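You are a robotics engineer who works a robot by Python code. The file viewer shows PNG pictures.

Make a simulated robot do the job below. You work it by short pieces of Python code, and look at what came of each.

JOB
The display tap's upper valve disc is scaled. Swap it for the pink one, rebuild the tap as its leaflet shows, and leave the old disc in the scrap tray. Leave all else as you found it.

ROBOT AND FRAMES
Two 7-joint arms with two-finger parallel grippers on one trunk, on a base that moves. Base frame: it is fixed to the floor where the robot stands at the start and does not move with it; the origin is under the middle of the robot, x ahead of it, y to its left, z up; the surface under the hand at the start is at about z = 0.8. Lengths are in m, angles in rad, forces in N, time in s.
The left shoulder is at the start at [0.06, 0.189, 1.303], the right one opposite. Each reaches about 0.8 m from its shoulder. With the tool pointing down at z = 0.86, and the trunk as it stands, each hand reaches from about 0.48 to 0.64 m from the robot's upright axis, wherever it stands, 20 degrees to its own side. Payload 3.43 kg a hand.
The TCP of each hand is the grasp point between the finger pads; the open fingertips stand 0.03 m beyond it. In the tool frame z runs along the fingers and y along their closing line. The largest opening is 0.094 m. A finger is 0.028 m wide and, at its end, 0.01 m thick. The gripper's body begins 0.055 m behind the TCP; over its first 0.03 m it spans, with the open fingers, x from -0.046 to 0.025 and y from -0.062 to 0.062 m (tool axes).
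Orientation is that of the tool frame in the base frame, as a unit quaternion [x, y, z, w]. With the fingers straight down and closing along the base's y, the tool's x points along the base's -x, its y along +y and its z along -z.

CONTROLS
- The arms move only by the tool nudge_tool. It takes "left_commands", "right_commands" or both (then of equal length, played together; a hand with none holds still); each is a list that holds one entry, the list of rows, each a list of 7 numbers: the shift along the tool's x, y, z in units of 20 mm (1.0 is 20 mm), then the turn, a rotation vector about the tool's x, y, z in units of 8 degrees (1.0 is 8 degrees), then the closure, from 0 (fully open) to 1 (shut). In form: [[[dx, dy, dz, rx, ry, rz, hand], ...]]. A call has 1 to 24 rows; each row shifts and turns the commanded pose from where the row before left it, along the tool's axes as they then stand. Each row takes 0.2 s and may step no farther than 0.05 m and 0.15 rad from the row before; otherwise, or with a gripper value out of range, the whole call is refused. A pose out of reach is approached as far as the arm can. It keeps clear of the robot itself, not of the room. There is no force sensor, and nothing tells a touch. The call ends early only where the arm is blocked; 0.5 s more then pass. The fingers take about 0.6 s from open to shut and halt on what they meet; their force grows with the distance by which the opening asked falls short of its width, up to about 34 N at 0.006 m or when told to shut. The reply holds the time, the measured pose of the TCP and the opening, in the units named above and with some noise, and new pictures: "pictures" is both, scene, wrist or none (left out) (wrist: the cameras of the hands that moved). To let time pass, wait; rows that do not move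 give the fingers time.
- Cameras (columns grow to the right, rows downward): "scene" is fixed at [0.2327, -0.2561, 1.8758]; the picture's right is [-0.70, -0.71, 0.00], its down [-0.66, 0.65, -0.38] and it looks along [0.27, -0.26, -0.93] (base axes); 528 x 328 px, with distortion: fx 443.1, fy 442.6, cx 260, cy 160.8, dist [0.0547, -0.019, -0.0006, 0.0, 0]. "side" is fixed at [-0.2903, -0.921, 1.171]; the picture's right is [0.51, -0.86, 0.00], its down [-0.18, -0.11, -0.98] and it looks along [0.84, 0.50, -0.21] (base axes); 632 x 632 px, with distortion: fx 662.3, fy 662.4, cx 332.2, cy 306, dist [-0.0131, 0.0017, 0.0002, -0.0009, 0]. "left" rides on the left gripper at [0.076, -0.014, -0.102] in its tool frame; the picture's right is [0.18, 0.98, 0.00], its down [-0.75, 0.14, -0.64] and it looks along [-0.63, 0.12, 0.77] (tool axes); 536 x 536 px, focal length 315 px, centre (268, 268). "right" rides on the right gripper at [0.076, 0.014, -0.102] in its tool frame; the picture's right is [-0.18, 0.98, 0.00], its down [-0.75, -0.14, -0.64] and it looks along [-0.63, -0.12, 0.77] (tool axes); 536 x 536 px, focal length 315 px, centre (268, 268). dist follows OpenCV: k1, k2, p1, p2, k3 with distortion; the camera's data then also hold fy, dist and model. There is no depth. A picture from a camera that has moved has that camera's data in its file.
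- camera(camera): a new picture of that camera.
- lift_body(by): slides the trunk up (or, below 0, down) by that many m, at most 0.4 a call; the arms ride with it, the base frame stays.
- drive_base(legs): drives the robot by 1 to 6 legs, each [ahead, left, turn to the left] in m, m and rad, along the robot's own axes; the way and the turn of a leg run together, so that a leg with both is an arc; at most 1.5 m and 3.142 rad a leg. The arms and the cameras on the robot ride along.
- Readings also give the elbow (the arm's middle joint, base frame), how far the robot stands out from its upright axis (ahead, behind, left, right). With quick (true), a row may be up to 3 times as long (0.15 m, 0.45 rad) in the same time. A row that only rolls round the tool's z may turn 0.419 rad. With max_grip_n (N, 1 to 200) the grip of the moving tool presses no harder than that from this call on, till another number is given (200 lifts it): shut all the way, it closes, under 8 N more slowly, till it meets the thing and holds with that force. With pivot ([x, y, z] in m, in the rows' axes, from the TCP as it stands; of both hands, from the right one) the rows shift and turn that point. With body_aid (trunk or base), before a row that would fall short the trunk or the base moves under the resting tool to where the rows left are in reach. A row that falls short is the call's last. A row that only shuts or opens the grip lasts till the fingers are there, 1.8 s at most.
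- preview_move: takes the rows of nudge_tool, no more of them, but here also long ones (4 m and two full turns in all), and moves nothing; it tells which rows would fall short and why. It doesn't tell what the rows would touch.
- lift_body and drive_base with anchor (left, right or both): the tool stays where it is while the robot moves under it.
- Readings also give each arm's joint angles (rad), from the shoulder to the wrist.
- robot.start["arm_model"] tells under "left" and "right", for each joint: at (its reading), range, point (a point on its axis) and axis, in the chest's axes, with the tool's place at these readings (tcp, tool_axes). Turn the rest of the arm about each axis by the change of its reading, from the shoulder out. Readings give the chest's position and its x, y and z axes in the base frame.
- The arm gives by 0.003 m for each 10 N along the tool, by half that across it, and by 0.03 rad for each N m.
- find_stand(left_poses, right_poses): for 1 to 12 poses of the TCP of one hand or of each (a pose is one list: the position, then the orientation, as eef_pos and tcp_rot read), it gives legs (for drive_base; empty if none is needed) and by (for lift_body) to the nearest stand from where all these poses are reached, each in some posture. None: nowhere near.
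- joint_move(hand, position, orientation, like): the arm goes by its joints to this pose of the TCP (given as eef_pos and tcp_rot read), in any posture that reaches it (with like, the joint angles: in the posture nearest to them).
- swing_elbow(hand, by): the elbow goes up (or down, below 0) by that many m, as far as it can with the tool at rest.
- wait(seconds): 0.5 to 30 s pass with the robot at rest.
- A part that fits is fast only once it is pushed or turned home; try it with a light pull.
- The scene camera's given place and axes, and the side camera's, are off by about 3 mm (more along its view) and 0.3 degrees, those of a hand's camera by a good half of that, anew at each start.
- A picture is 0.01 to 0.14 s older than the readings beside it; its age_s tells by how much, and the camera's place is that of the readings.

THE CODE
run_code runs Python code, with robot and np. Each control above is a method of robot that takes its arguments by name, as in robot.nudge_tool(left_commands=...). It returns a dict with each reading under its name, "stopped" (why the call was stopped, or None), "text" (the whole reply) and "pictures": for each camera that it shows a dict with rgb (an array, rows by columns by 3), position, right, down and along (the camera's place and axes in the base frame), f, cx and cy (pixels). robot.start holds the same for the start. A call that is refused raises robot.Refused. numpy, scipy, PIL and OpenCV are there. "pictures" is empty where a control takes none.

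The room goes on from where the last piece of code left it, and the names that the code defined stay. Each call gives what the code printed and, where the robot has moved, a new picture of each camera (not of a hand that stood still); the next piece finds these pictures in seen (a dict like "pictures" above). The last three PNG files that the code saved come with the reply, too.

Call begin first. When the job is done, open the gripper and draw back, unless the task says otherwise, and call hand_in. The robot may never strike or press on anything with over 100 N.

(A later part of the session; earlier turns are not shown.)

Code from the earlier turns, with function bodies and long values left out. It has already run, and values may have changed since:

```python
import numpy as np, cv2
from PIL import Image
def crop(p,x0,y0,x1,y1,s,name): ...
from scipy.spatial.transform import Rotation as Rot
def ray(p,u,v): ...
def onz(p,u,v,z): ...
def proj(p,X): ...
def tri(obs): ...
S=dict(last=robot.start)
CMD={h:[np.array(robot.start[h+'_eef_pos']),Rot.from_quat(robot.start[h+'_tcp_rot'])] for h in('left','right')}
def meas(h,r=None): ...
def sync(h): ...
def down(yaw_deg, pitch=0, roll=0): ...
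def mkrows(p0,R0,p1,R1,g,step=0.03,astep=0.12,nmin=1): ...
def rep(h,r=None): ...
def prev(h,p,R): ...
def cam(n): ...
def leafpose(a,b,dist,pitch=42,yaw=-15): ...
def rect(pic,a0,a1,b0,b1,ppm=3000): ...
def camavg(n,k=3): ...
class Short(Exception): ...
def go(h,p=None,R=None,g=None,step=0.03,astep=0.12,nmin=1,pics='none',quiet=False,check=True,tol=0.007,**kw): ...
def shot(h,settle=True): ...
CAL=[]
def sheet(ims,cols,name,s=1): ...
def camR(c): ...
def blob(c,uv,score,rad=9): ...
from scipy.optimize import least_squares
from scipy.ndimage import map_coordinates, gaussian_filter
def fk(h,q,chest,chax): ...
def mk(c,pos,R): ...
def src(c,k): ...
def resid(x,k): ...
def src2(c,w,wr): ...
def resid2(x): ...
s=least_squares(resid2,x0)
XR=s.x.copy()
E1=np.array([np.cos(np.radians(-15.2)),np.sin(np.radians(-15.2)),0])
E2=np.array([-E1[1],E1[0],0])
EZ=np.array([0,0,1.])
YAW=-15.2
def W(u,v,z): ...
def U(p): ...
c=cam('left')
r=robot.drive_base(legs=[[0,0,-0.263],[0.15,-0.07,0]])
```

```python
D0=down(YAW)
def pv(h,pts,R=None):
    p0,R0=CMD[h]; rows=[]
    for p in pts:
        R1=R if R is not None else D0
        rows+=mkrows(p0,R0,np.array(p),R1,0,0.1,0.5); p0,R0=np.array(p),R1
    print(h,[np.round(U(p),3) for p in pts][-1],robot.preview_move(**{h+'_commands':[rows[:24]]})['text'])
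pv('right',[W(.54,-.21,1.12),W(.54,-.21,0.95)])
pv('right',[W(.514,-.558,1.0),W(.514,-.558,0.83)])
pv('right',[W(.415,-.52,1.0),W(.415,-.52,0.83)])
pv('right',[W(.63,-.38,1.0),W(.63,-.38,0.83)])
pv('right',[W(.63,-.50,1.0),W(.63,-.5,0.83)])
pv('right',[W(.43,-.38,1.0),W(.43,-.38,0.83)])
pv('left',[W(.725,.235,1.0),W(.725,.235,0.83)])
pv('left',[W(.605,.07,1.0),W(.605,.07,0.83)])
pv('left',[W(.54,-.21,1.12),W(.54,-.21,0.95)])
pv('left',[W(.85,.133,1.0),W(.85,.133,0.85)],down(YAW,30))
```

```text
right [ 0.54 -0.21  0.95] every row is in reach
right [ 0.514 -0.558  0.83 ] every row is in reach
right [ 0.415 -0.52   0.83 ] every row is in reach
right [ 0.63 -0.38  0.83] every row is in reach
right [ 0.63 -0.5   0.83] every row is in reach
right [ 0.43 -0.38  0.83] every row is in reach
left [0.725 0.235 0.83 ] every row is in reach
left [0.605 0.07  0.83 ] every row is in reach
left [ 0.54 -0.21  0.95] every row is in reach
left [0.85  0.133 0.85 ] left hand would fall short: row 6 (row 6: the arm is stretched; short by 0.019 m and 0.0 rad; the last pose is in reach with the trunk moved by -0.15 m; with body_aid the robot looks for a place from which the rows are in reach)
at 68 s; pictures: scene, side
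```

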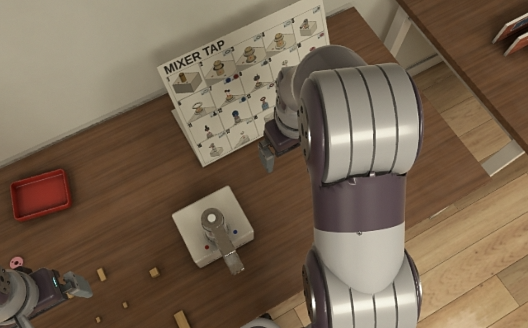

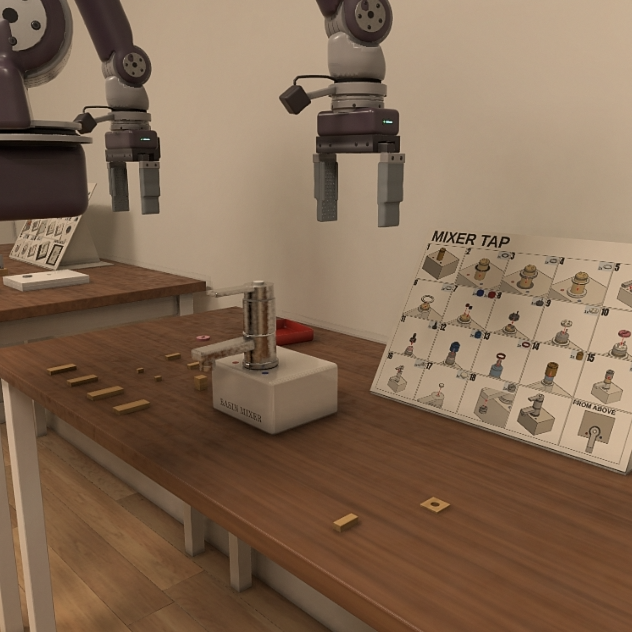

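```python
go('left',W(.725,.235,0.92),D0)
PK=[shot('left')]
go('left',W(.735,.235,0.865),D0)
PK.append(shot('left'))
go('left',W(.725,.235,0.865),down(YAW-60))
PK.append(shot('left'))
def zoom(c,X,half,s,name=None):
    u,v=np.round(proj(c,X)).astype(int)
    im=cv2.copyMakeBorder(c['rgb'],200,200,200,200,cv2.BORDER_CONSTANT)
    o=cv2.resize(im[v+200-half:v+200+half,u+200-half:u+200+half],None,fx=s,fy=s,interpolation=cv2.INTER_CUBIC)
    if name: Image.fromarray(o).save(name)
    return o
sheet([zoom(c,W(.725,.235,0.808),55,5) for c in PK],3,'a.png')
```

```text
left t=71.4 pos=[0.7633 0.0335 0.9198] err_mm=[ 2.  -3.2 -0.2] err_deg=[ 0.2  -0.26  0.03] w=0.094 stop=None
left t=72.8 pos=[0.7712 0.033  0.867 ] err_mm=[ 0.3 -1.1  2. ] err_deg=[ 0.2  -0.26  0.03] w=0.094 stop=None
left t=76.2 pos=[0.7611 0.0367 0.8669] err_mm=[-0.2  0.   1.9] err_deg=[-0.02  0.16  0.15] w=0.094 stop=None
at 77 s; pictures: scene, left, side, a.png
```

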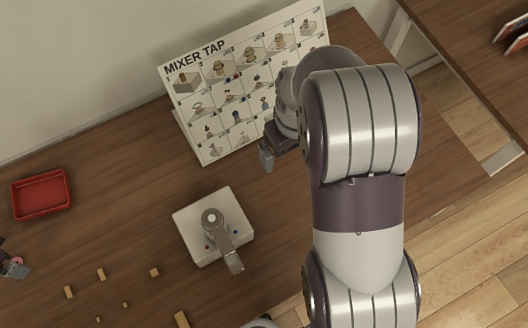

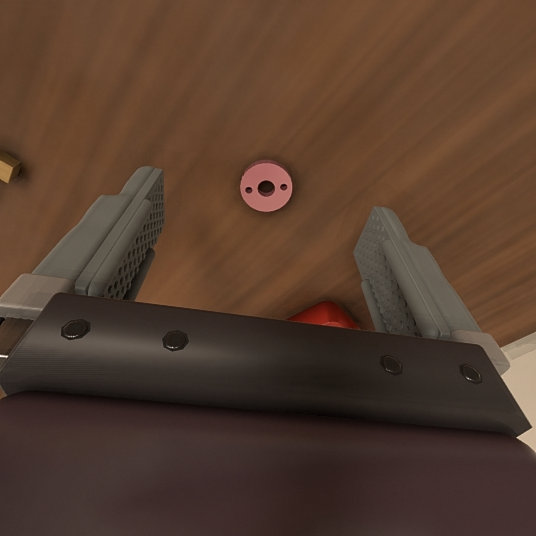

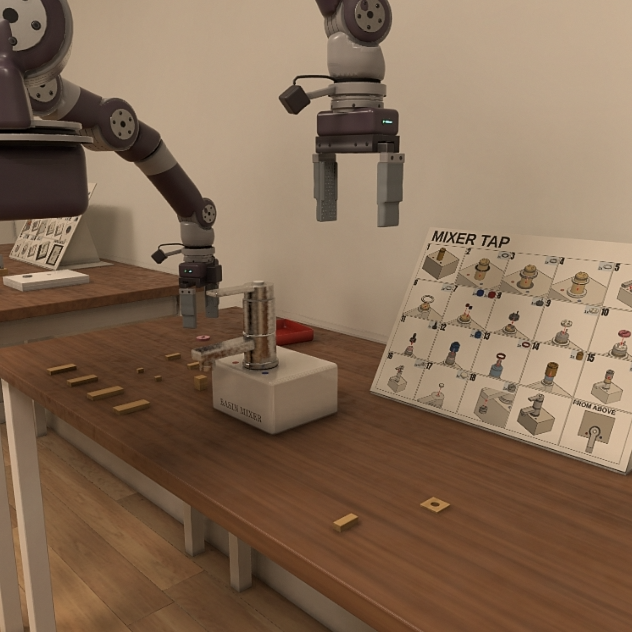

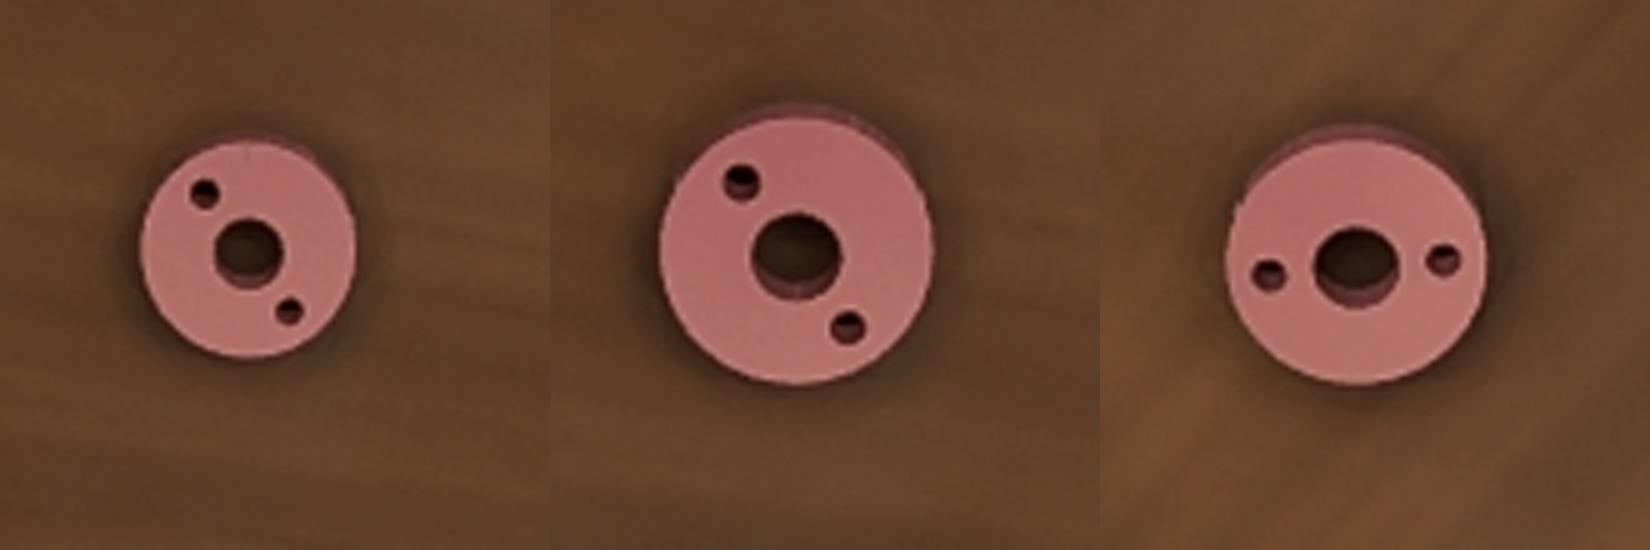

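```python
go('left',W(.70,.2,1.0),D0)
go('right',W(.50,-.52,1.05),D0)
go('left',W(.56,-.02,1.09),D0)
CL=[]
for u,v,z,yw,pt,rl in [(.54,-.21,1.09,0,0,0),(.54,-.21,1.06,0,0,0),(.51,-.21,1.07,0,0,0),(.54,-.18,1.07,0,0,0),(.54,-.21,1.07,40,0,0),(.54,-.21,1.07,-40,0,0),(.54,-.21,1.07,-85,0,0),(.55,-.21,1.07,-120,0,0),(.54,-.16,1.07,-90,20,0)]:
    try: go('left',W(u,v,z),down(YAW+yw,pt,rl),quiet=True)
    except Short as e: print(e); continue
    CL.append(shot('left'))
for u,v,z,yw,pt,rl in [(.54,-.10,1.05,-90,35,0),(.54,-.09,1.02,-90,50,0),(.54,-.09,1.0,-90,62,0)]:
    try: go('left',W(u,v,z),down(YAW+yw,pt,rl),quiet=True)
    except Short as e: print(e); continue
    CL.append(shot('left')); print(S['last']['left_joint angles'],U(S['last']['left_elbow']))
sheet([c['rgb'][:320,80:460] for c in CL],4,'a.png')
```

```text
left t=79.1 pos=[0.7272 0.0091 1.0009] err_mm=[-0.7 -0.4  0.9] err_deg=[0.   0.   0.14] w=0.094 stop=None
right t=81.4 pos=[ 0.348  -0.6311  1.0497] err_mm=[ 1.8  1.8 -0.3] err_deg=[ 0.11 -0.02  0.03] w=0.0943 stop=None
left t=84.6 pos=[ 0.5343 -0.167   1.0903] err_mm=[-0.9 -0.9  0.3] err_deg=[-0.02 -0.11  0.14] w=0.094 stop=None
[-0.309, 0.314, 1.014, 1.44, 1.319, 0.599, -2.471] [0.4111 0.0571 1.4565]
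[-0.169, 0.436, 1.176, 1.251, 1.494, 0.857, -2.779] [0.432  0.0819 1.4064]
left hand would fall short: row 2 (row 2: joint 6 at its end (1 is at the shoulder); short by 0.01 m and 0.105 rad; another posture of the arm reaches the last pose; with body_aid the robot looks for a place from which the rows are in reach)
at 107 s; pictures: scene, right, left, side, a.png
```

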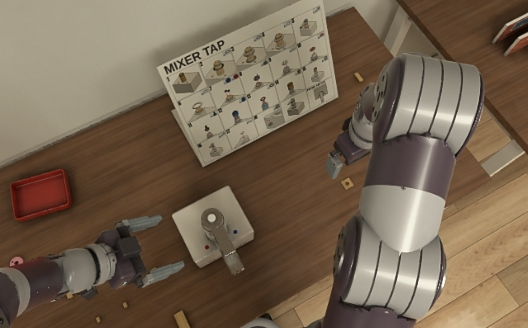

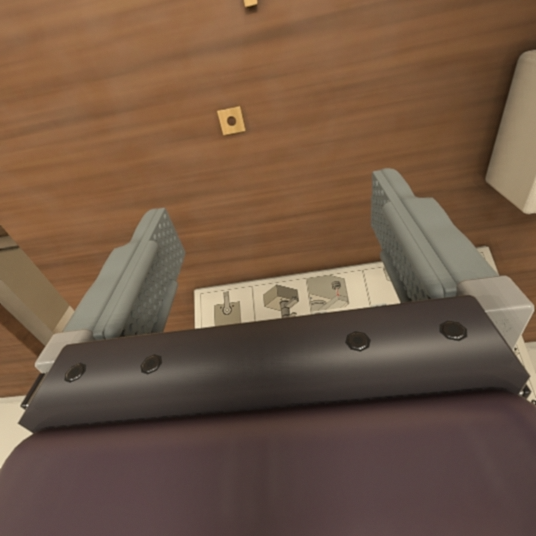

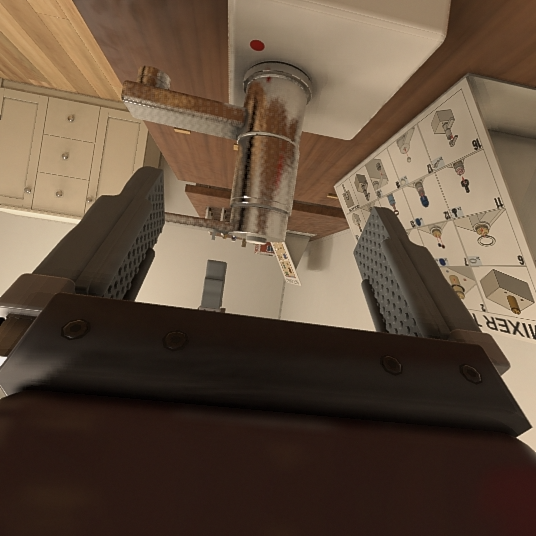

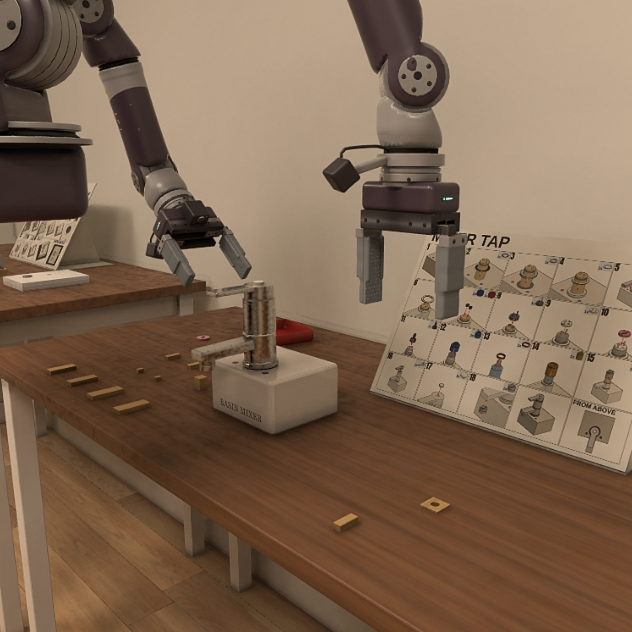

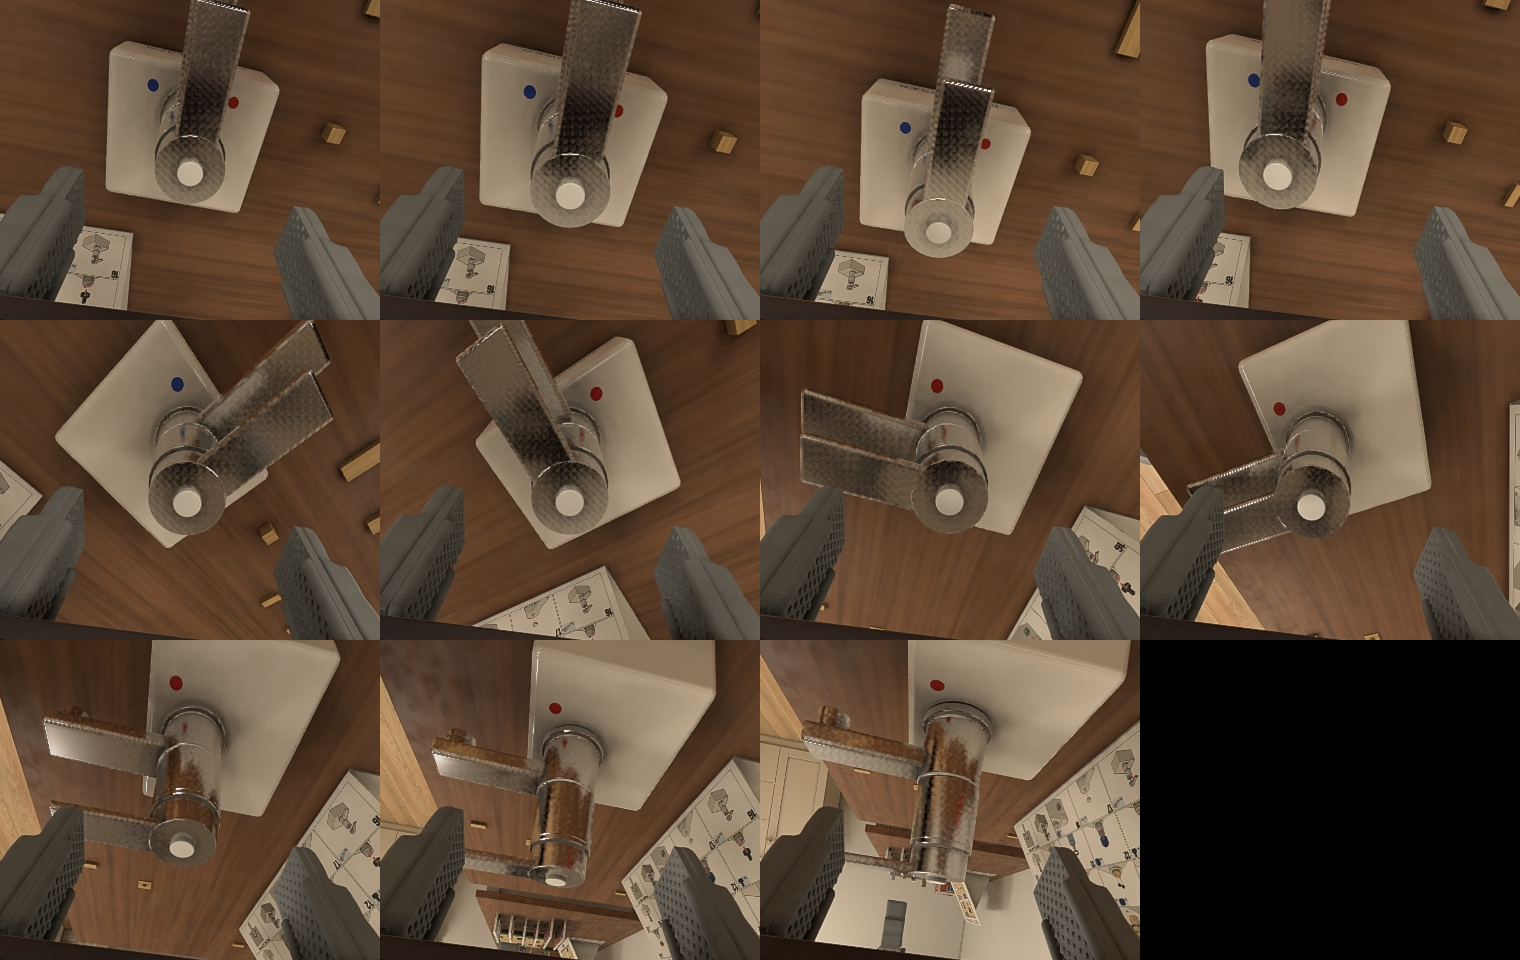

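```python
def prep(c):
    if 'fp' not in c: c['fp'],c['fR']=fk(c['h'],c['q'],c['chest'],c['chax'])
    return c
for c in CAL+CL+PK: prep(c)
NOM={};FKO={}
for h,L in(('right',CAL),('left',CL+PK)):
    NOM[h]=(np.mean([c['R'].inv().apply(c['position']-c['p']) for c in L],0),Rot.concatenate([c['R'].inv()*camR(c) for c in L]).mean())
    FKO[h]=(np.mean([c['R'].inv().apply(c['fp']-c['p']) for c in L],0),Rot.concatenate([c['R'].inv()*c['fR'] for c in L]).mean())
    print(h,NOM[h][0],np.degrees(NOM[h][1].as_rotvec()),FKO[h][0],np.degrees(FKO[h][1].as_rotvec()))
def est(c,wc=0.1):
    prep(c);h=c['h']
    Rc=camR(c)*NOM[h][1].inv(); pc=c['position']-Rc.apply(NOM[h][0])
    Rf=c['fR']*FKO[h][1].inv(); pf=c['fp']-Rf.apply(FKO[h][0])
    p=(pc*0.35+c['p']*0.37+pf*0.28)*(1-wc)+wc*c['cp']
    R=Rot.concatenate([Rc,c['R'],Rf]).mean(weights=[.25,.45,.3])
    return p,R
MNT={h:[NOM[h][0].copy(),NOM[h][1]] for h in NOM}
def view(c,pose=None):
    if 'h' not in c: return c
    p,R=pose if pose is not None else c.get('pose') or est(c)
    v=mk(c,p+R.apply(MNT[c['h']][0]),R*MNT[c['h']][1]); v['tp']=p; v['tR']=R; return v
def rays(v,uv):
    uv=np.atleast_2d(np.array(uv,float))
    if 'dist' in v:
        K=np.array([[v['f'],0,v['cx']],[0,v['fy'],v['cy']],[0,0,1.]]); xy=cv2.undistortPoints(uv[:,None],K,np.array(v['dist'],float))[:,0]
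    else: xy=(uv-[v['cx'],v['cy']])/v['f']
    return xy[:,:1]*v['right']+xy[:,1:]*v['down']+v['along']
def backz(v,uv,z):
    d=rays(v,uv); return v['position']+d*((z-v['position'][2])/d[:,2:3])
def circ(C,r,ang,ax=(E1,E2)):
    ang=np.atleast_1d(ang); return np.array(C)+r*(np.cos(ang)[:,None]*ax[0]+np.sin(ang)[:,None]*ax[1])
def edges(v,C,r,ang=None,win=3,chan=None,sign=0,ax=(E1,E2),sig=0.5):
    if ang is None: ang=np.linspace(0,2*np.pi,40,endpoint=False)
    a=proj(v,circ(C,r,ang,ax)); t=proj(v,circ(C,r,ang+0.01,ax))-a; n=np.stack([t[:,1],-t[:,0]],1); n/=np.linalg.norm(n,axis=1)[:,None]
    n*=np.sign(np.sum(n*(a-proj(v,C)),1))[:,None]
    im=v['rgb'].astype(float); s_=np.arange(-win,win+.01,0.1)
    Pp=a[:,None]+n[:,None]*s_[None,:,None]
    if chan is None and sign==0:
        G=np.sqrt(sum(np.gradient(map_coordinates(gaussian_filter(im[...,k],sig),[Pp[...,1],Pp[...,0]],order=3,mode='nearest'),axis=1)**2 for k in range(3))/3)
    else:
        g=gaussian_filter(im@np.array(chan if chan is not None else [1/3]*3),sig)
        G=np.gradient(map_coordinates(g,[Pp[...,1],Pp[...,0]],order=3,mode='nearest'),axis=1); G=np.abs(G) if sign==0 else G*sign
    k=G.argmax(1); ok=(k>0)&(k<len(s_)-1)
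    return Pp[np.arange(len(k)),k][ok],G.max(1)[ok]*10
LM={'b':XR[0:3].copy(),'r':XR[3:6].copy(),'c':XR[6:9].copy()}
def dot(v,nm,srch=9):
    u0=proj(v,LM[nm]); u,w=np.round(u0).astype(int); R_=srch+10
    if not(R_<u<536-R_ and 8<w<536-R_): return None
    y0=max(0,w-R_); im=v['rgb'][y0:w+R_+1,u-R_:u+R_+1].astype(float)+4
    if nm=='b': m=(im[...,2]/im[...,0]>1.15)
    else: m=(im[...,0]/im[...,1]>2.2)&(im[...,0]/im[...,2]>2.4)&(im[...,1]/im[...,2]<1.45)
    n,lab,st,ce=cv2.connectedComponentsWithStats(m.astype(np.uint8))
    if n<2: return None
    k=1+np.argmax(st[1:,4]); uv=ce[k]+[u-R_,y0]
    if st[k,4]<20: return None
    C=backz(v,uv,LM[nm][2])[0]
    pts,g=edges(v,C,0.004,np.linspace(0,2*np.pi,24,endpoint=False),win=2.2,chan=[0,1,0],sign=1)
    if len(pts)<12: return None
    keep=g>0.6*np.percentile(g,80); pts=pts[keep]
    X=backz(v,pts,LM[nm][2])[:,:2]
    s=least_squares(lambda x:(np.linalg.norm(X-x[:2],axis=1)-x[2])*1000,[C[0],C[1],0.004],loss='soft_l1',f_scale=0.1)
    if len(pts)<17 or np.std(s.fun)>0.17 or not 0.0035<s.x[2]<0.0046: return None
    return proj(v,[s.x[0],s.x[1],LM[nm][2]])
ALL=CAL+CL
for i,c in enumerate(ALL):
    v=view(c); c['ob']={}
    for nm in 'br':
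        o=dot(v,nm)
        if o is not None: c['ob'][nm]=o
    if i!=len(ALL)-1:
        C=LM['c'].copy()
        for win in(5,2):
            pts,g=edges(v,C,0.008,win=win,sign=-1); X=backz(v,pts,C[2])[:,:2]
            s=least_squares(lambda x:(np.linalg.norm(X-x[:2],axis=1)-x[2])*1000,[C[0],C[1],0.008],loss='soft_l1',f_scale=0.1); C[:2]=s.x[:2]
        c['ob']['c']=proj(v,C)
    print(i,{k:np.round(o-proj(v,LM[k]),1) for k,o in c['ob'].items()},round(s.x[2]*1000,2),round(np.std(s.fun),2))
```

```text
right [ 0.0766  0.0147 -0.1029] [-28.9134 -34.9097  96.1091] [ 0.0015  0.0004 -0.0016] [ 0.0442 -0.0859  0.0416]
left [ 0.0769 -0.0148 -0.1026] [-33.2445 -27.5986  75.9249] [ 0.0011  0.0005 -0.0016] [ 0.0182 -0.1031  0.0228]
0 {'b': array([ 0.4, -1.4]), 'r': array([ 1.5, -1.3]), 'c': array([ 1.4, -0.4])} 7.89 0.1
1 {'b': array([ 0.6, -1.7]), 'r': array([ 1.8, -1.6]), 'c': array([ 1.7, -0.6])} 7.82 0.11
2 {'r': array([ 1.1, -1.1]), 'c': array([ 0.6, -0.1])} 7.8 0.1
3 {'c': array([ 2.5, -1.4])} 7.86 0.15
4 {'b': array([ 0.7, -0.8]), 'r': array([ 1.5, -0.6]), 'c': array([1.4, 0.2])} 7.77 0.06
5 {'b': array([ 0.9, -0.9]), 'c': array([1.3, 0.6])} 7.84 0.08
6 {'c': array([0.6, 0. ])} 7.84 0.12
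7 {'b': array([ 1.4, -1. ]), 'c': array([1.6, 0.4])} 7.94 0.06
8 {'r': array([ 1.1, -1.2]), 'c': array([1.2, 0.3])} 7.88 0.08
9 {'r': array([ 1.3, -1.4]), 'c': array([2. , 0.4])} 7.86 0.07
10 {'r': array([ 0.9, -2. ]), 'c': array([ 0.9, -0.4])} 7.92 0.08
11 {'r': array([ 1.3, -1.2]), 'c': array([ 0.7, -0.1])} 7.78 0.11
12 {'b': array([ 0.5, -2.3]), 'r': array([ 1.6, -2.1]), 'c': array([ 1.7, -1.6])} 8.05 0.09
13 {'r': array([ 2.2, -1.6]), 'c': array([ 1.9, -0.6])} 7.78 0.06
14 {'b': array([ 0.5, -0.1]), 'c': array([1.4, 1.4])} 7.86 0.1
15 {'b': array([ 0.9, -1. ]), 'r': array([ 1.9, -0.8]), 'c': array([1.9, 0.2])} 7.9 0.12
16 {'c': array([-1. , -1.2])} 7.87 0.18
17 {'c': array([-0.7, -1.6])} 7.82 0.08
18 {'c': array([-1.8, -0.5])} 7.81 0.08
19 {'c': array([-0.1, -1.1])} 7.83 0.1
20 {'c': array([ 0.1, -1.5])} 7.89 0.15
21 {'c': array([-0.6, -2. ])} 7.84 0.11
22 {'c': array([-2.5, -2.7])} 7.84 0.11
23 {'c': array([-1.3, -3.2])} 7.8 0.09
24 {'c': array([-1.7, -1.6])} 7.87 0.12
25 {'c': array([-1. , -0.9])} 7.87 0.18
26 {} 7.87 0.18
at 107 s; pictures: none, as the robot has not moved
```

```python
def dot(v,nm,srch=9,dbg=False):
    u0=proj(v,LM[nm]); u,w=np.round(u0).astype(int); R_=srch+10
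    if not(R_<u<536-R_ and 8<w<536-R_): return None
    y0=max(0,w-R_); im=v['rgb'][y0:w+R_+1,u-R_:u+R_+1].astype(float)+4
    if nm=='b': m=(im[...,2]/im[...,0]>1.15)
    else: m=(im[...,0]/im[...,1]>2.5)&(im[...,0]/im[...,2]>2.4)&(im[...,1]/im[...,2]<1.45)
    n,lab,st,ce=cv2.connectedComponentsWithStats(m.astype(np.uint8))
    if n<2: return None
    k=1+np.argmax(st[1:,4]); uv=ce[k]+[u-R_,y0]
    if st[k,4]<20: return None
    C=backz(v,uv,LM[nm][2])[0]
    pts,g=edges(v,C,0.0046,np.linspace(0,2*np.pi,24,endpoint=False),win=2.5,chan=[0,1,0],sign=1)
    if len(pts)<12: return None
    keep=g>0.6*np.percentile(g,80); pts=pts[keep]
    X=backz(v,pts,LM[nm][2])[:,:2]
    s=least_squares(lambda x:(np.linalg.norm(X-x[:2],axis=1)-x[2])*1000,[C[0],C[1],0.0045],loss='soft_l1',f_scale=0.1)
    if dbg: print('   ',nm,len(pts),round(np.std(s.fun),2),round(s.x[2]*1000,2))
    if len(pts)<18 or np.std(s.fun)>0.2 or not 0.004<s.x[2]<0.0054: return None
    return proj(v,[s.x[0],s.x[1],LM[nm][2]])
for i,c in enumerate(ALL):
    v=view(c); print(i,end='')
    for nm in 'br':
        o=dot(v,nm,dbg=True); c['ob'].pop(nm,None)
        if o is not None: c['ob'][nm]=o
```

```text
0    b 24 0.05 4.55
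    r 24 0.04 4.52
1    b 20 0.06 4.57
    r 24 0.05 4.56
2    r 24 0.05 4.48
3    b 24 0.04 4.61
4    b 24 0.04 4.54
    r 24 0.06 4.49
5    b 24 0.03 4.6
6    b 24 0.04 4.62
7    b 24 0.05 4.57
8    r 24 0.04 4.55
9    r 24 0.04 4.56
10    r 24 0.06 4.5
11    b 21 0.47 4.45
    r 24 0.04 4.59
12    b 20 0.05 4.48
    r 24 0.05 4.51
13    r 24 0.05 4.51
14    b 24 0.06 4.58
15    b 24 0.04 4.55
    r 24 0.05 4.54
16    b 24 0.07 4.8
17    b 24 0.07 4.83
18    b 24 0.09 4.8
    r 24 0.38 4.57
19    b 23 0.1 4.78
    r 24 0.07 4.78
20    b 24 0.05 4.83
21    r 20 0.08 4.81
22    r 24 0.07 4.77
23    r 24 0.08 4.82
24    r 24 0.09 4.83
25    r 24 0.07 4.8
26    r 24 0.06 4.83
at 107 s; pictures: none, as the robot has not moved
```

```python
from scipy.sparse import lil_matrix
def BA(L,names,sp=0.00055,sr=np.radians(0.07),spx=0.12,extra=None):
    n=len(L); E=[est(c) for c in L]; nl=len(names)
    def unpack(x):
        X={k:x[3*i:3*i+3]*1e-3+LM[k] for i,k in enumerate(names)}; o=3*nl
        M={h:(NOM[h][0]+x[o+6*j:o+6*j+3]*1e-3,NOM[h][1]*Rot.from_rotvec(x[o+6*j+3:o+6*j+6]*1e-3)) for j,h in enumerate(('right','left'))}
        return X,M,x[o+12:].reshape(n,6)*1e-3
    def f(x):
        X,M,D=unpack(x); out=[]
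        for c,(p,R),d in zip(L,E,D):
            R2=Rot.from_rotvec(d[3:])*R; m=M[c['h']]; v=mk(c,p+d[:3]+R2.apply(m[0]),R2*m[1])
            for k,uv in c['ob'].items(): out+=list((proj(v,X[k])-uv)/spx)
        o=3*nl
        out+=list(D[:,:3].ravel()/sp)+list(D[:,3:].ravel()/sr)+list(x[o:o+12]/np.tile([2,2,2,3,3,3],2))
        out+=[(X['b'][2]-X['r'][2])/0.0001]
        return np.array(out)
    s=least_squares(f,np.zeros(3*nl+12+6*n),method='lm')
    X,M,D=unpack(s.x); cov=np.linalg.inv(s.jac.T@s.jac); sd=np.sqrt(np.diag(cov))
    no=sum(2*len(c['ob']) for c in L)
    print('px rms',np.sqrt(np.mean(s.fun[:no]**2))*spx,'dp rms',np.sqrt((D[:,:3]**2).mean(0))*1000,'dr',np.degrees(np.sqrt((D[:,3:]**2).mean(0))))
    for i,k in enumerate(names): print(k,U(X[k])*1000,sd[3*i:3*i+3])
    print('mount',s.x[3*nl:3*nl+12],sd[3*nl:3*nl+12])
    return X,M,D,E
X,M,D,E=BA(ALL,['b','r','c'])
LM.update(X); MNT={h:list(M[h]) for h in M}
for c,(p,R),d in zip(ALL,E,D): c['pose']=(p+d[:3],Rot.from_rotvec(d[3:])*R)
print(np.linalg.norm(LM['b']-LM['r']))
print(np.round([U(c['pose'][0]-c['cp'])*1000 for c in ALL],1).T)
```

```text
px rms 0.020997611729264568 dp rms [0.3478 0.3425 0.1342] dr [0.0159 0.0267 0.0087]
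b [ 519.7479 -245.305   880.4977] [0.221  0.2245 0.6875]
r [ 519.9959 -173.3899  880.4752] [0.1949 0.2346 0.6804]
c [ 539.633  -209.3798 1005.9613] [0.1658 0.1646 0.6256]
mount [ 1.0203 -0.5381  0.1777 -3.7011  0.8114 -0.8903 -1.4626  1.1281  0.8027  2.2576 -0.3335 -0.7478] [0.4489 0.2739 1.0835 0.9551 1.2616 1.4042 0.5519 0.3081 1.0781 1.2295 1.361  1.2381]
0.07191552483322815
[[ 2.2  3.   1.5 -0.4 -1.3 -1.  -0.   0.6  0.2 -1.1 -0.3  0.7 -0.2  1.  -0.4  0.5 -2.7 -2.3 -2.4 -1.5 -0.4 -0.6 -1.2 -1.1 -0.9 -2.8 -2.4]
 [-0.2 -0.2  0.9  0.2 -0.2  0.4  0.6  1.8  0.3  0.3  0.1  0.5  0.2  0.9 -0.8  0.5 -1.3 -1.2  0.2 -1.4  0.7 -0.7 -0.6 -0.9 -0.7 -1.5 -2.1]
 [ 1.7  0.7  2.   1.4  0.3  0.3  0.3  0.2 -0.8  0.1  0.1  0.9 -0.7  0.4 -0.1  0.  -0.7 -0.7 -2.2 -0.1 -1.1 -0.   0.3 -0.6  0.3 -0.8  0.5]]
at 107 s; pictures: none, as the robot has not moved
```

```python
TU,TV=0.5398,-0.2094
def T(du,dv,z): return W(TU+du,TV+dv,z)
def ortho(v,O,ax,ay,xr,yr,ppmm=8,grid=10,lab=None,off=(0,0)):
    # plane through O spanned by ax (picture right) and ay (picture up); ranges in mm
    xs=np.arange(xr[0],xr[1],1/ppmm); ys=np.arange(yr[1],yr[0],-1/ppmm)
    A,B=np.meshgrid(xs,ys); X=O+A.reshape(-1,1)*ax*1e-3+B.reshape(-1,1)*ay*1e-3
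    uv=proj(v,X).reshape(*A.shape,2).astype(np.float32)
    o=cv2.remap(v['rgb'],uv[...,0],uv[...,1],cv2.INTER_CUBIC)
    o=np.clip((o/255.)**0.75*255,0,255).astype(np.uint8)
    if grid:
        ov=o.copy()
        for x in np.arange(np.ceil(xr[0]/grid)*grid,xr[1],grid):
            px=int(round((x-xr[0])*ppmm)); cv2.line(ov,(px,0),(px,o.shape[0]),(0,255,255),1); cv2.putText(o,'%d'%(x+off[0]),(px+2,12),0,0.4,(255,255,0),1)
        for y in np.arange(np.ceil(yr[0]/grid)*grid,yr[1],grid):
            py=int(round((yr[1]-y)*ppmm)); cv2.line(ov,(0,py),(o.shape[1],py),(0,255,255),1); cv2.putText(o,'%d'%(y+off[1]),(2,py-2),0,0.4,(255,255,0),1)
        o=cv2.addWeighted(o,0.72,ov,0.28,0)
    return o
def save(im,name): Image.fromarray(im).save(name)
v=view(CL[-1]); print(U(v['position']))
a=ortho(v,T(0,0,0),-E1,EZ,(-40,120),(870,1020),7)
save(a,'a.png')
```

```text
[0.5244 0.0344 1.0289]
at 107 s; pictures: a.png
```

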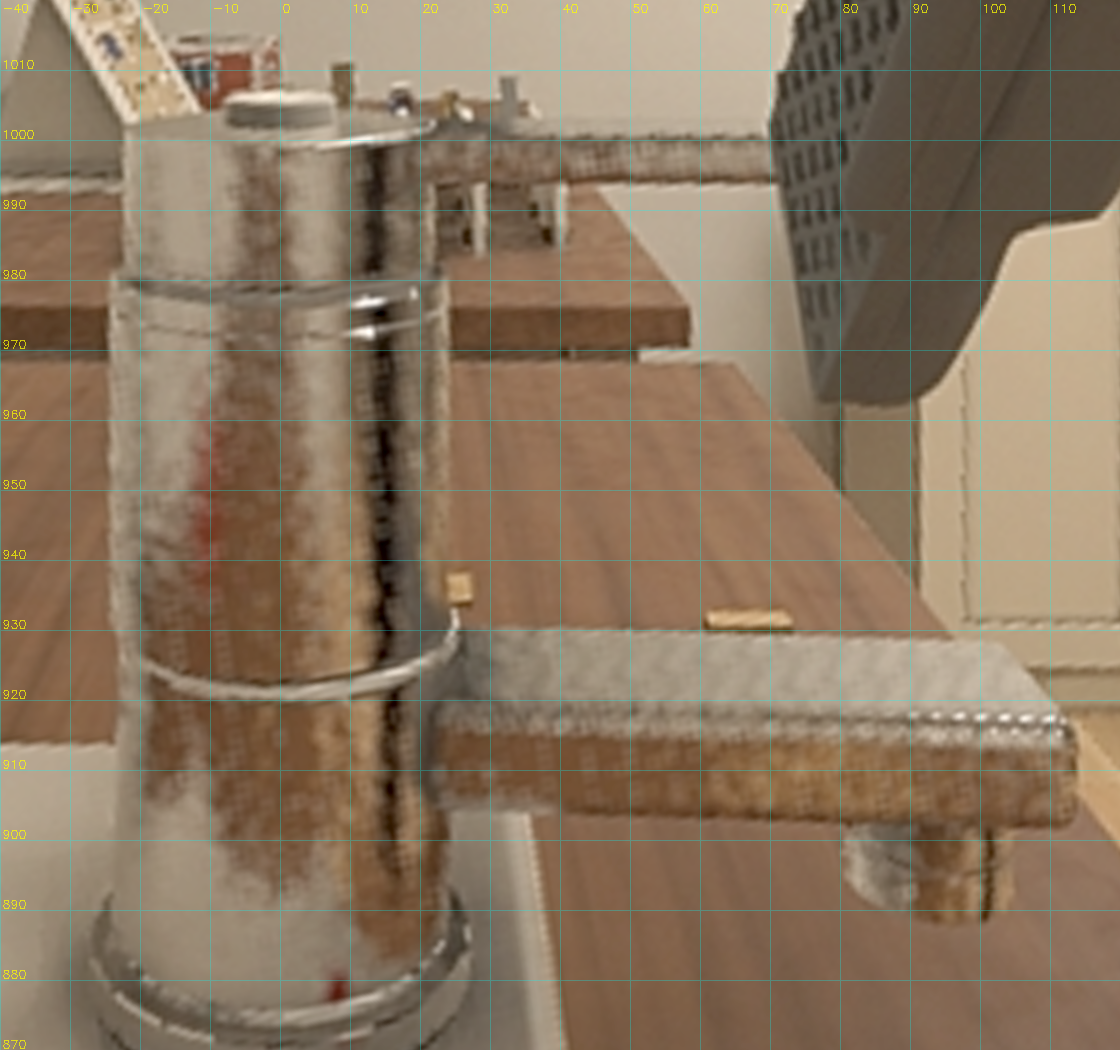

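```python
YAW0=-15.4
def DY(d=0,pt=0,rl=0): return down(YAW0+d,pt,rl)
def gw(wmm): return float(np.clip(1-wmm/94.3,0,1))
go('left',W(.54,-.08,1.025),down(YAW-90,50))
go('right',W(.50,-.40,1.09),DY(45))
go('right',T(0,0,1.07),DY(90),g=gw(30))
go('right',T(0,0,1.05),DY(90))
a=shot('left'); b=shot('right'); F1=(a,b)
vb=view(b); print(U(vb['tp']),b['w'])
save(ortho(view(a),T(0,0,0),-E1,EZ,(-60,60),(980,1080),9),'a.png')
```

```text
left t=108.8 pos=[ 0.4974 -0.2207  1.0239] err_mm=[-2.7 -1.9 -1.1] err_deg=[ 0.26 -0.09 -0.12] w=0.094 stop=None
right t=110.8 pos=[ 0.377  -0.5165  1.0889] err_mm=[-0.6  0.6 -1.1] err_deg=[ 0.06 -0.22  0.2 ] w=0.0943 stop=None
right t=112.7 pos=[ 0.4668 -0.3441  1.0685] err_mm=[ 0.8 -0.5 -1.5] err_deg=[-0.19  0.43 -0.04] w=0.0301 stop=None
right t=114.0 pos=[ 0.4682 -0.3461  1.0515] err_mm=[ 2.2 -2.5  1.5] err_deg=[0.04 0.32 0.19] w=0.0301 stop=None
[ 0.5415 -0.2093  1.0512] 0.0301
at 115 s; pictures: scene, right, left, side, a.png
```

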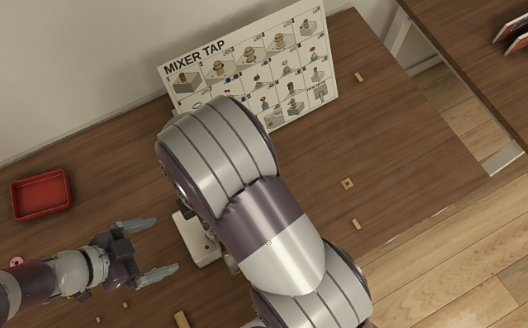

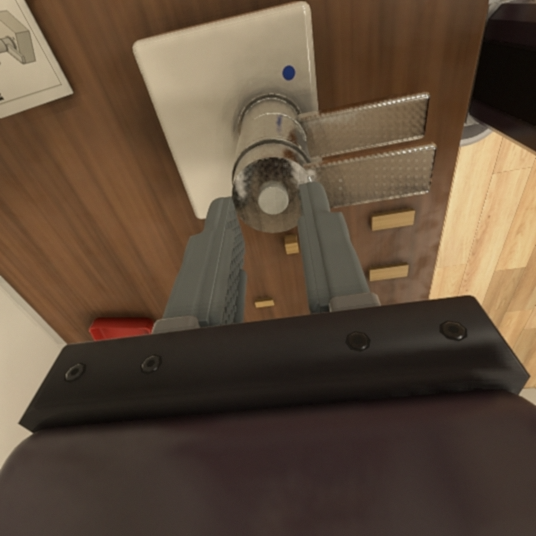

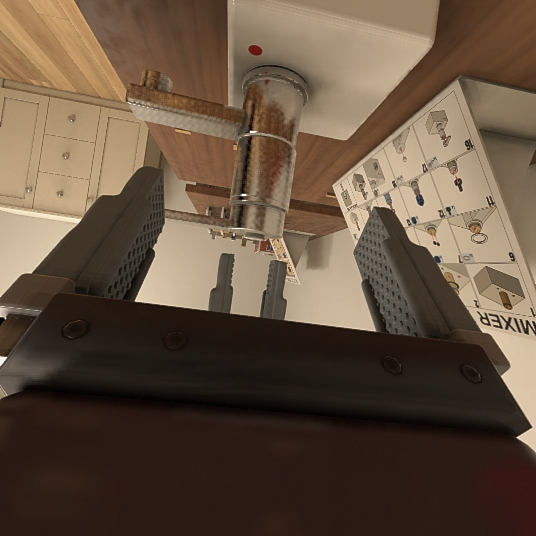

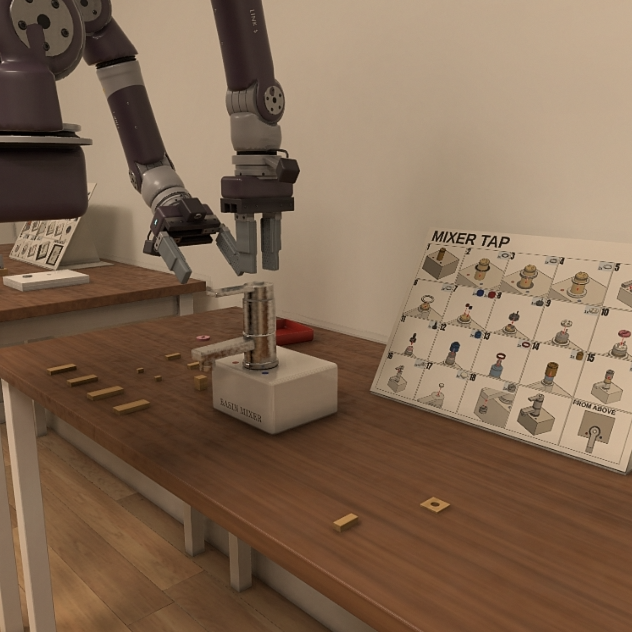

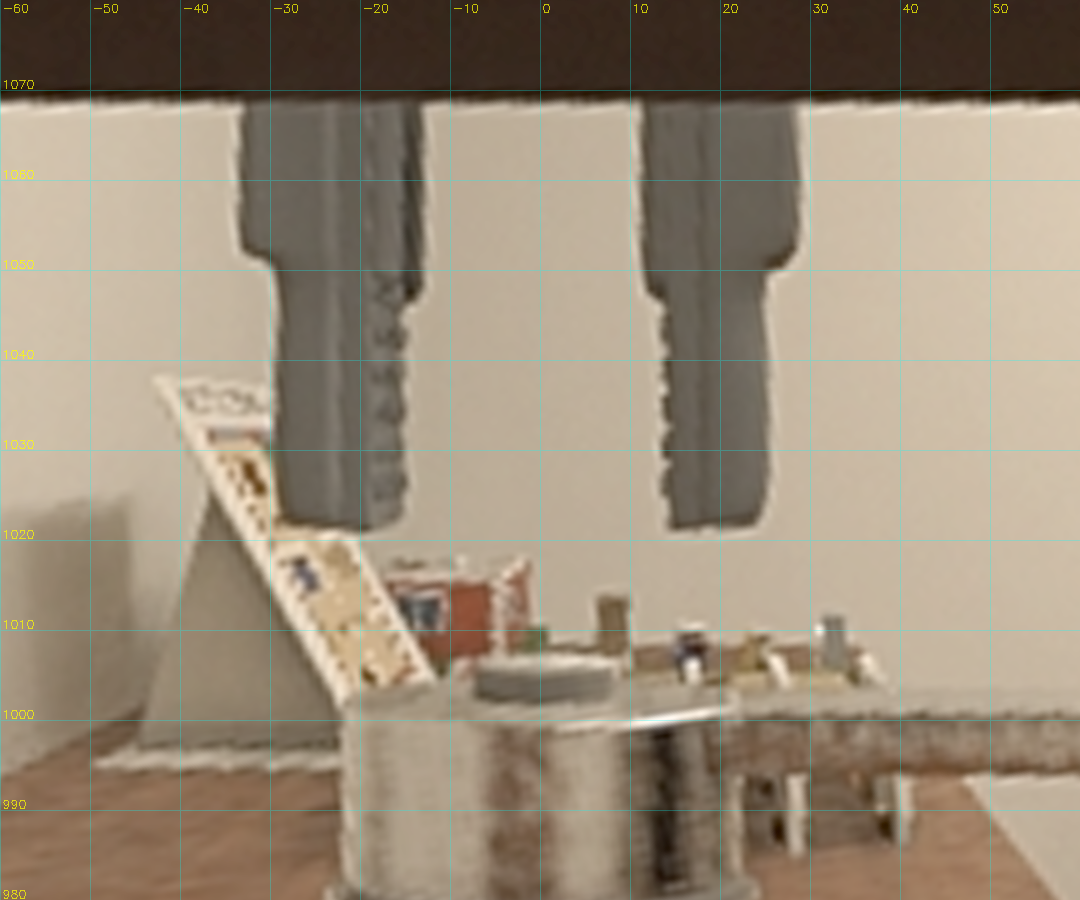

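```python
go('right',T(0,0,1.08),DY(90))
go('right',W(.50,-.42,1.06),DY(30))
HB=[]
go('right',W(.512,-.56,0.90),DY(0))
for u,v,z,yw in[(.512,-.56,0.865,0),(.512,-.56,0.865,70),(.512,-.56,0.865,-70),(.42,-.525,0.865,-70),(.42,-.525,0.865,0),(.42,-.525,0.865,60)]:
    go('right',W(u,v,z),DY(yw),quiet=True); HB.append(shot('right'))
sheet([ortho(view(c),W(.512,-.56,0.806) if i<3 else W(.42,-.525,0.806),-E2,E1,(-25,25),(-25,25),10) for i,c in enumerate(HB)],3,'a.png')
```

```text
right t=115.7 pos=[ 0.4652 -0.3421  1.0798] err_mm=[-0.8  1.5 -0.2] err_deg=[0.02 0.16 0.19] w=0.0301 stop=None
right t=118.5 pos=[ 0.373  -0.5374  1.0599] err_mm=[ 0.6 -1.  -0.1] err_deg=[0.34 0.04 0.1 ] w=0.0301 stop=None
right t=120.6 pos=[ 0.3482 -0.6764  0.9011] err_mm=[ 0.9 -1.7  1.1] err_deg=[ 0.57 -0.08 -0.11] w=0.0301 stop=None
at 138 s; pictures: scene, right, side, a.png
```

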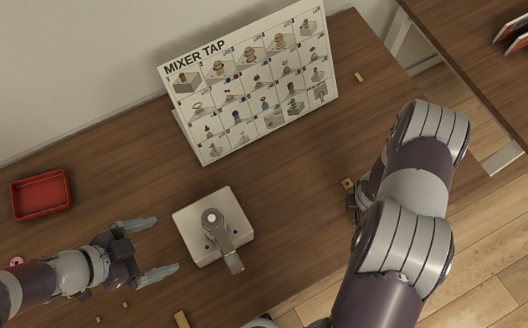

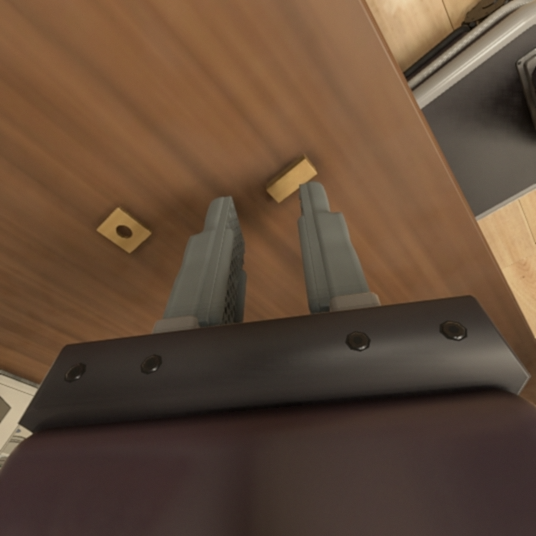

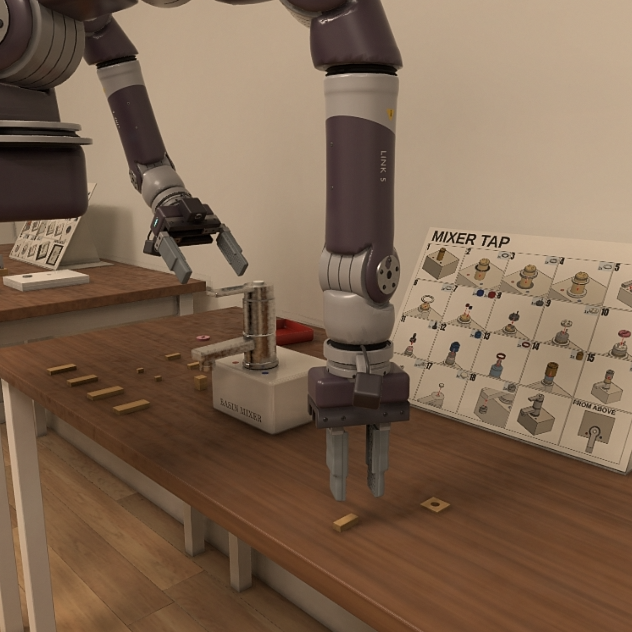

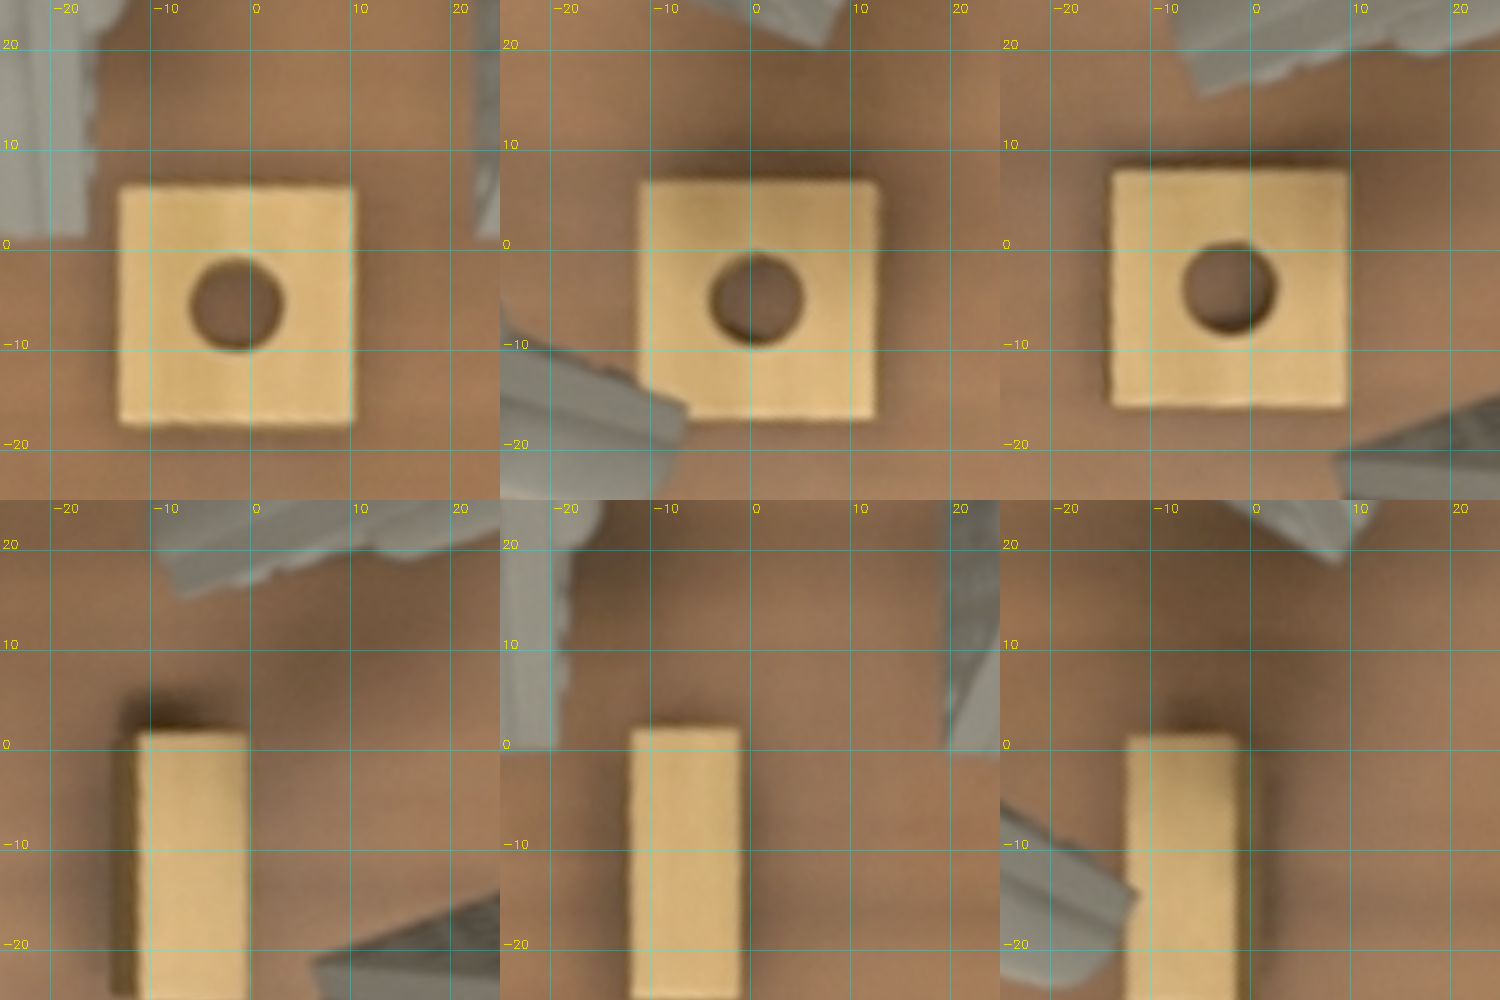

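```python
def fitc(vs,C,r,freez=True,freer=True,ang=None,wins=(4,2),minrel=0.35,verbose=True,**kw):
    C=np.array(C,float)
    for win in wins:
        PT=[]
        for j,v in enumerate(vs):
            pts,g=edges(v,C,r,ang[j] if isinstance(ang,list) else ang,win=win,**kw); PT.append(pts[g>minrel*np.median(g)])
        def f(x):
            z=C[2]+x[2]*1e-3*freez; rr=r*1000+x[3]*freer
            return np.concatenate([np.linalg.norm(backz(v,p,z)[:,:2]*1000-C[:2]*1000-x[:2],axis=1)-rr for v,p in zip(vs,PT)]+[x[2:]*1e-3])
        s=least_squares(f,np.zeros(4),loss='cauchy',f_scale=0.2)
        C=C+np.array([s.x[0],s.x[1],s.x[2]*freez])*1e-3; r=r+s.x[3]*freer*1e-3
    if verbose: print('circle',np.round(U(C)*1000,2),'rel tap',np.round((U(C)[:2]-[TU,TV])*1000,2),'r',round(r*1000,2),'mad',round(float(np.median(np.abs(s.fun))),2),'n',len(s.fun)-2)
    return C,r
def refine(c,verbose=False):
    c.pop('pose',None); p,R=est(c); v=view(c,(p,R)); ob={}
    for nm in 'br':
        o=dot(v,nm)
        if o is not None and np.linalg.norm(o-proj(v,LM[nm]))<7: ob[nm]=o
    c['ob']=ob
    if ob:
        def f(x):
            v=view(c,(p+x[:3]*1e-3,Rot.from_rotvec(x[3:]*1e-3)*R))
            return np.concatenate([(proj(v,LM[k])-o)/0.12 for k,o in ob.items()]+[x[:3]/0.55,x[3:]/1.0])
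        x=least_squares(f,np.zeros(6)).x; c['pose']=(p+x[:3]*1e-3,Rot.from_rotvec(x[3:]*1e-3)*R)
    else: c['pose']=(p,R)
    return view(c)
def look(h,quiet=False):
    c=shot(h); v=refine(c); v['c']=c; v['w']=c['w']
    tilt=np.degrees((v['tR']*DY().inv()).as_rotvec())
    if not quiet: print(f"{h}: uvz={np.round(U(v['tp'])*1000,1)} rel tap={np.round((U(v['tp'])[:2]-[TU,TV])*1000,2)} minus cmd={np.round(U(v['tp']-c['cp'])*1000,1)} rot err={np.round(U(np.degrees((v['tR']*c['cR'].inv()).as_rotvec())),2)} dots={list(c['ob'])} w={c['w']}")
    return v
def servo(h,target,R=None,tol=0.00035,n=4,usez=True):
    for i in range(n):
        v=look(h,quiet=True); e=np.array(target)-v['tp']
        if not usez: e[2]=0
        if np.abs(U(e)).max()<tol or i==n-1: break
        go(h,CMD[h][0]+e,R,quiet=True)
    print(f"{h} servo {i}: err={np.round(U(-e)*1000,2)} uvz={np.round(U(v['tp'])*1000,1)} minus cmd={np.round(U(v['tp']-CMD[h][0])*1000,1)} rot err={np.round(U(np.degrees((v['tR']*CMD[h][1].inv()).as_rotvec())),2)} dots={list(v['c']['ob'])} w={v['w']}")
    return v
HOLE,rh=fitc([view(c) for c in HB[:3]],W(.507,-.559,0.803),0.0047,sign=1)
go('right',W(.45,-.48,1.06),DY(20))
go('right',T(0,0,1.075),DY(0),g=gw(30))
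go('right',T(0,0,1.045),DY(0))
v=servo('right',T(0,0,1.045))
a=look('left')
save(ortho(a,T(0,0,0),-E1,EZ,(-60,60),(980,1060),9),'a.png')
```

```text
circle [ 508.   -559.1   802.54] rel tap [ -31.8 -349.7] r 4.86 mad 0.18 n 120
right t=139.8 pos=[ 0.31   -0.5786  1.0595] err_mm=[ 1.6  2.6 -0.5] err_deg=[-0.01  0.23  0.1 ] w=0.0301 stop=None
right t=143.0 pos=[ 0.4686 -0.3424  1.0746] err_mm=[ 2.6  1.2 -0.4] err_deg=[0.02 0.11 0.11] w=0.0301 stop=None
right t=143.8 pos=[ 0.4664 -0.3431  1.0452] err_mm=[0.4 0.5 0.2] err_deg=[0.03 0.23 0.11] w=0.0301 stop=None
right servo 3: err=[-0.68  0.57  0.55] uvz=[ 539.1 -208.8 1045.5] minus cmd=[1.2 2.  0.2] rot err=[0.   0.15 0.06] dots=['r'] w=0.0301
left: uvz=[ 538.3  -81.7 1024. ] rel tap=[ -1.47 127.65] minus cmd=[-1.7 -1.7 -1. ] rot err=[ 0.23 -0.07 -0.07] dots=['r'] w=0.094
at 148 s; pictures: scene, right, side, a.png
```

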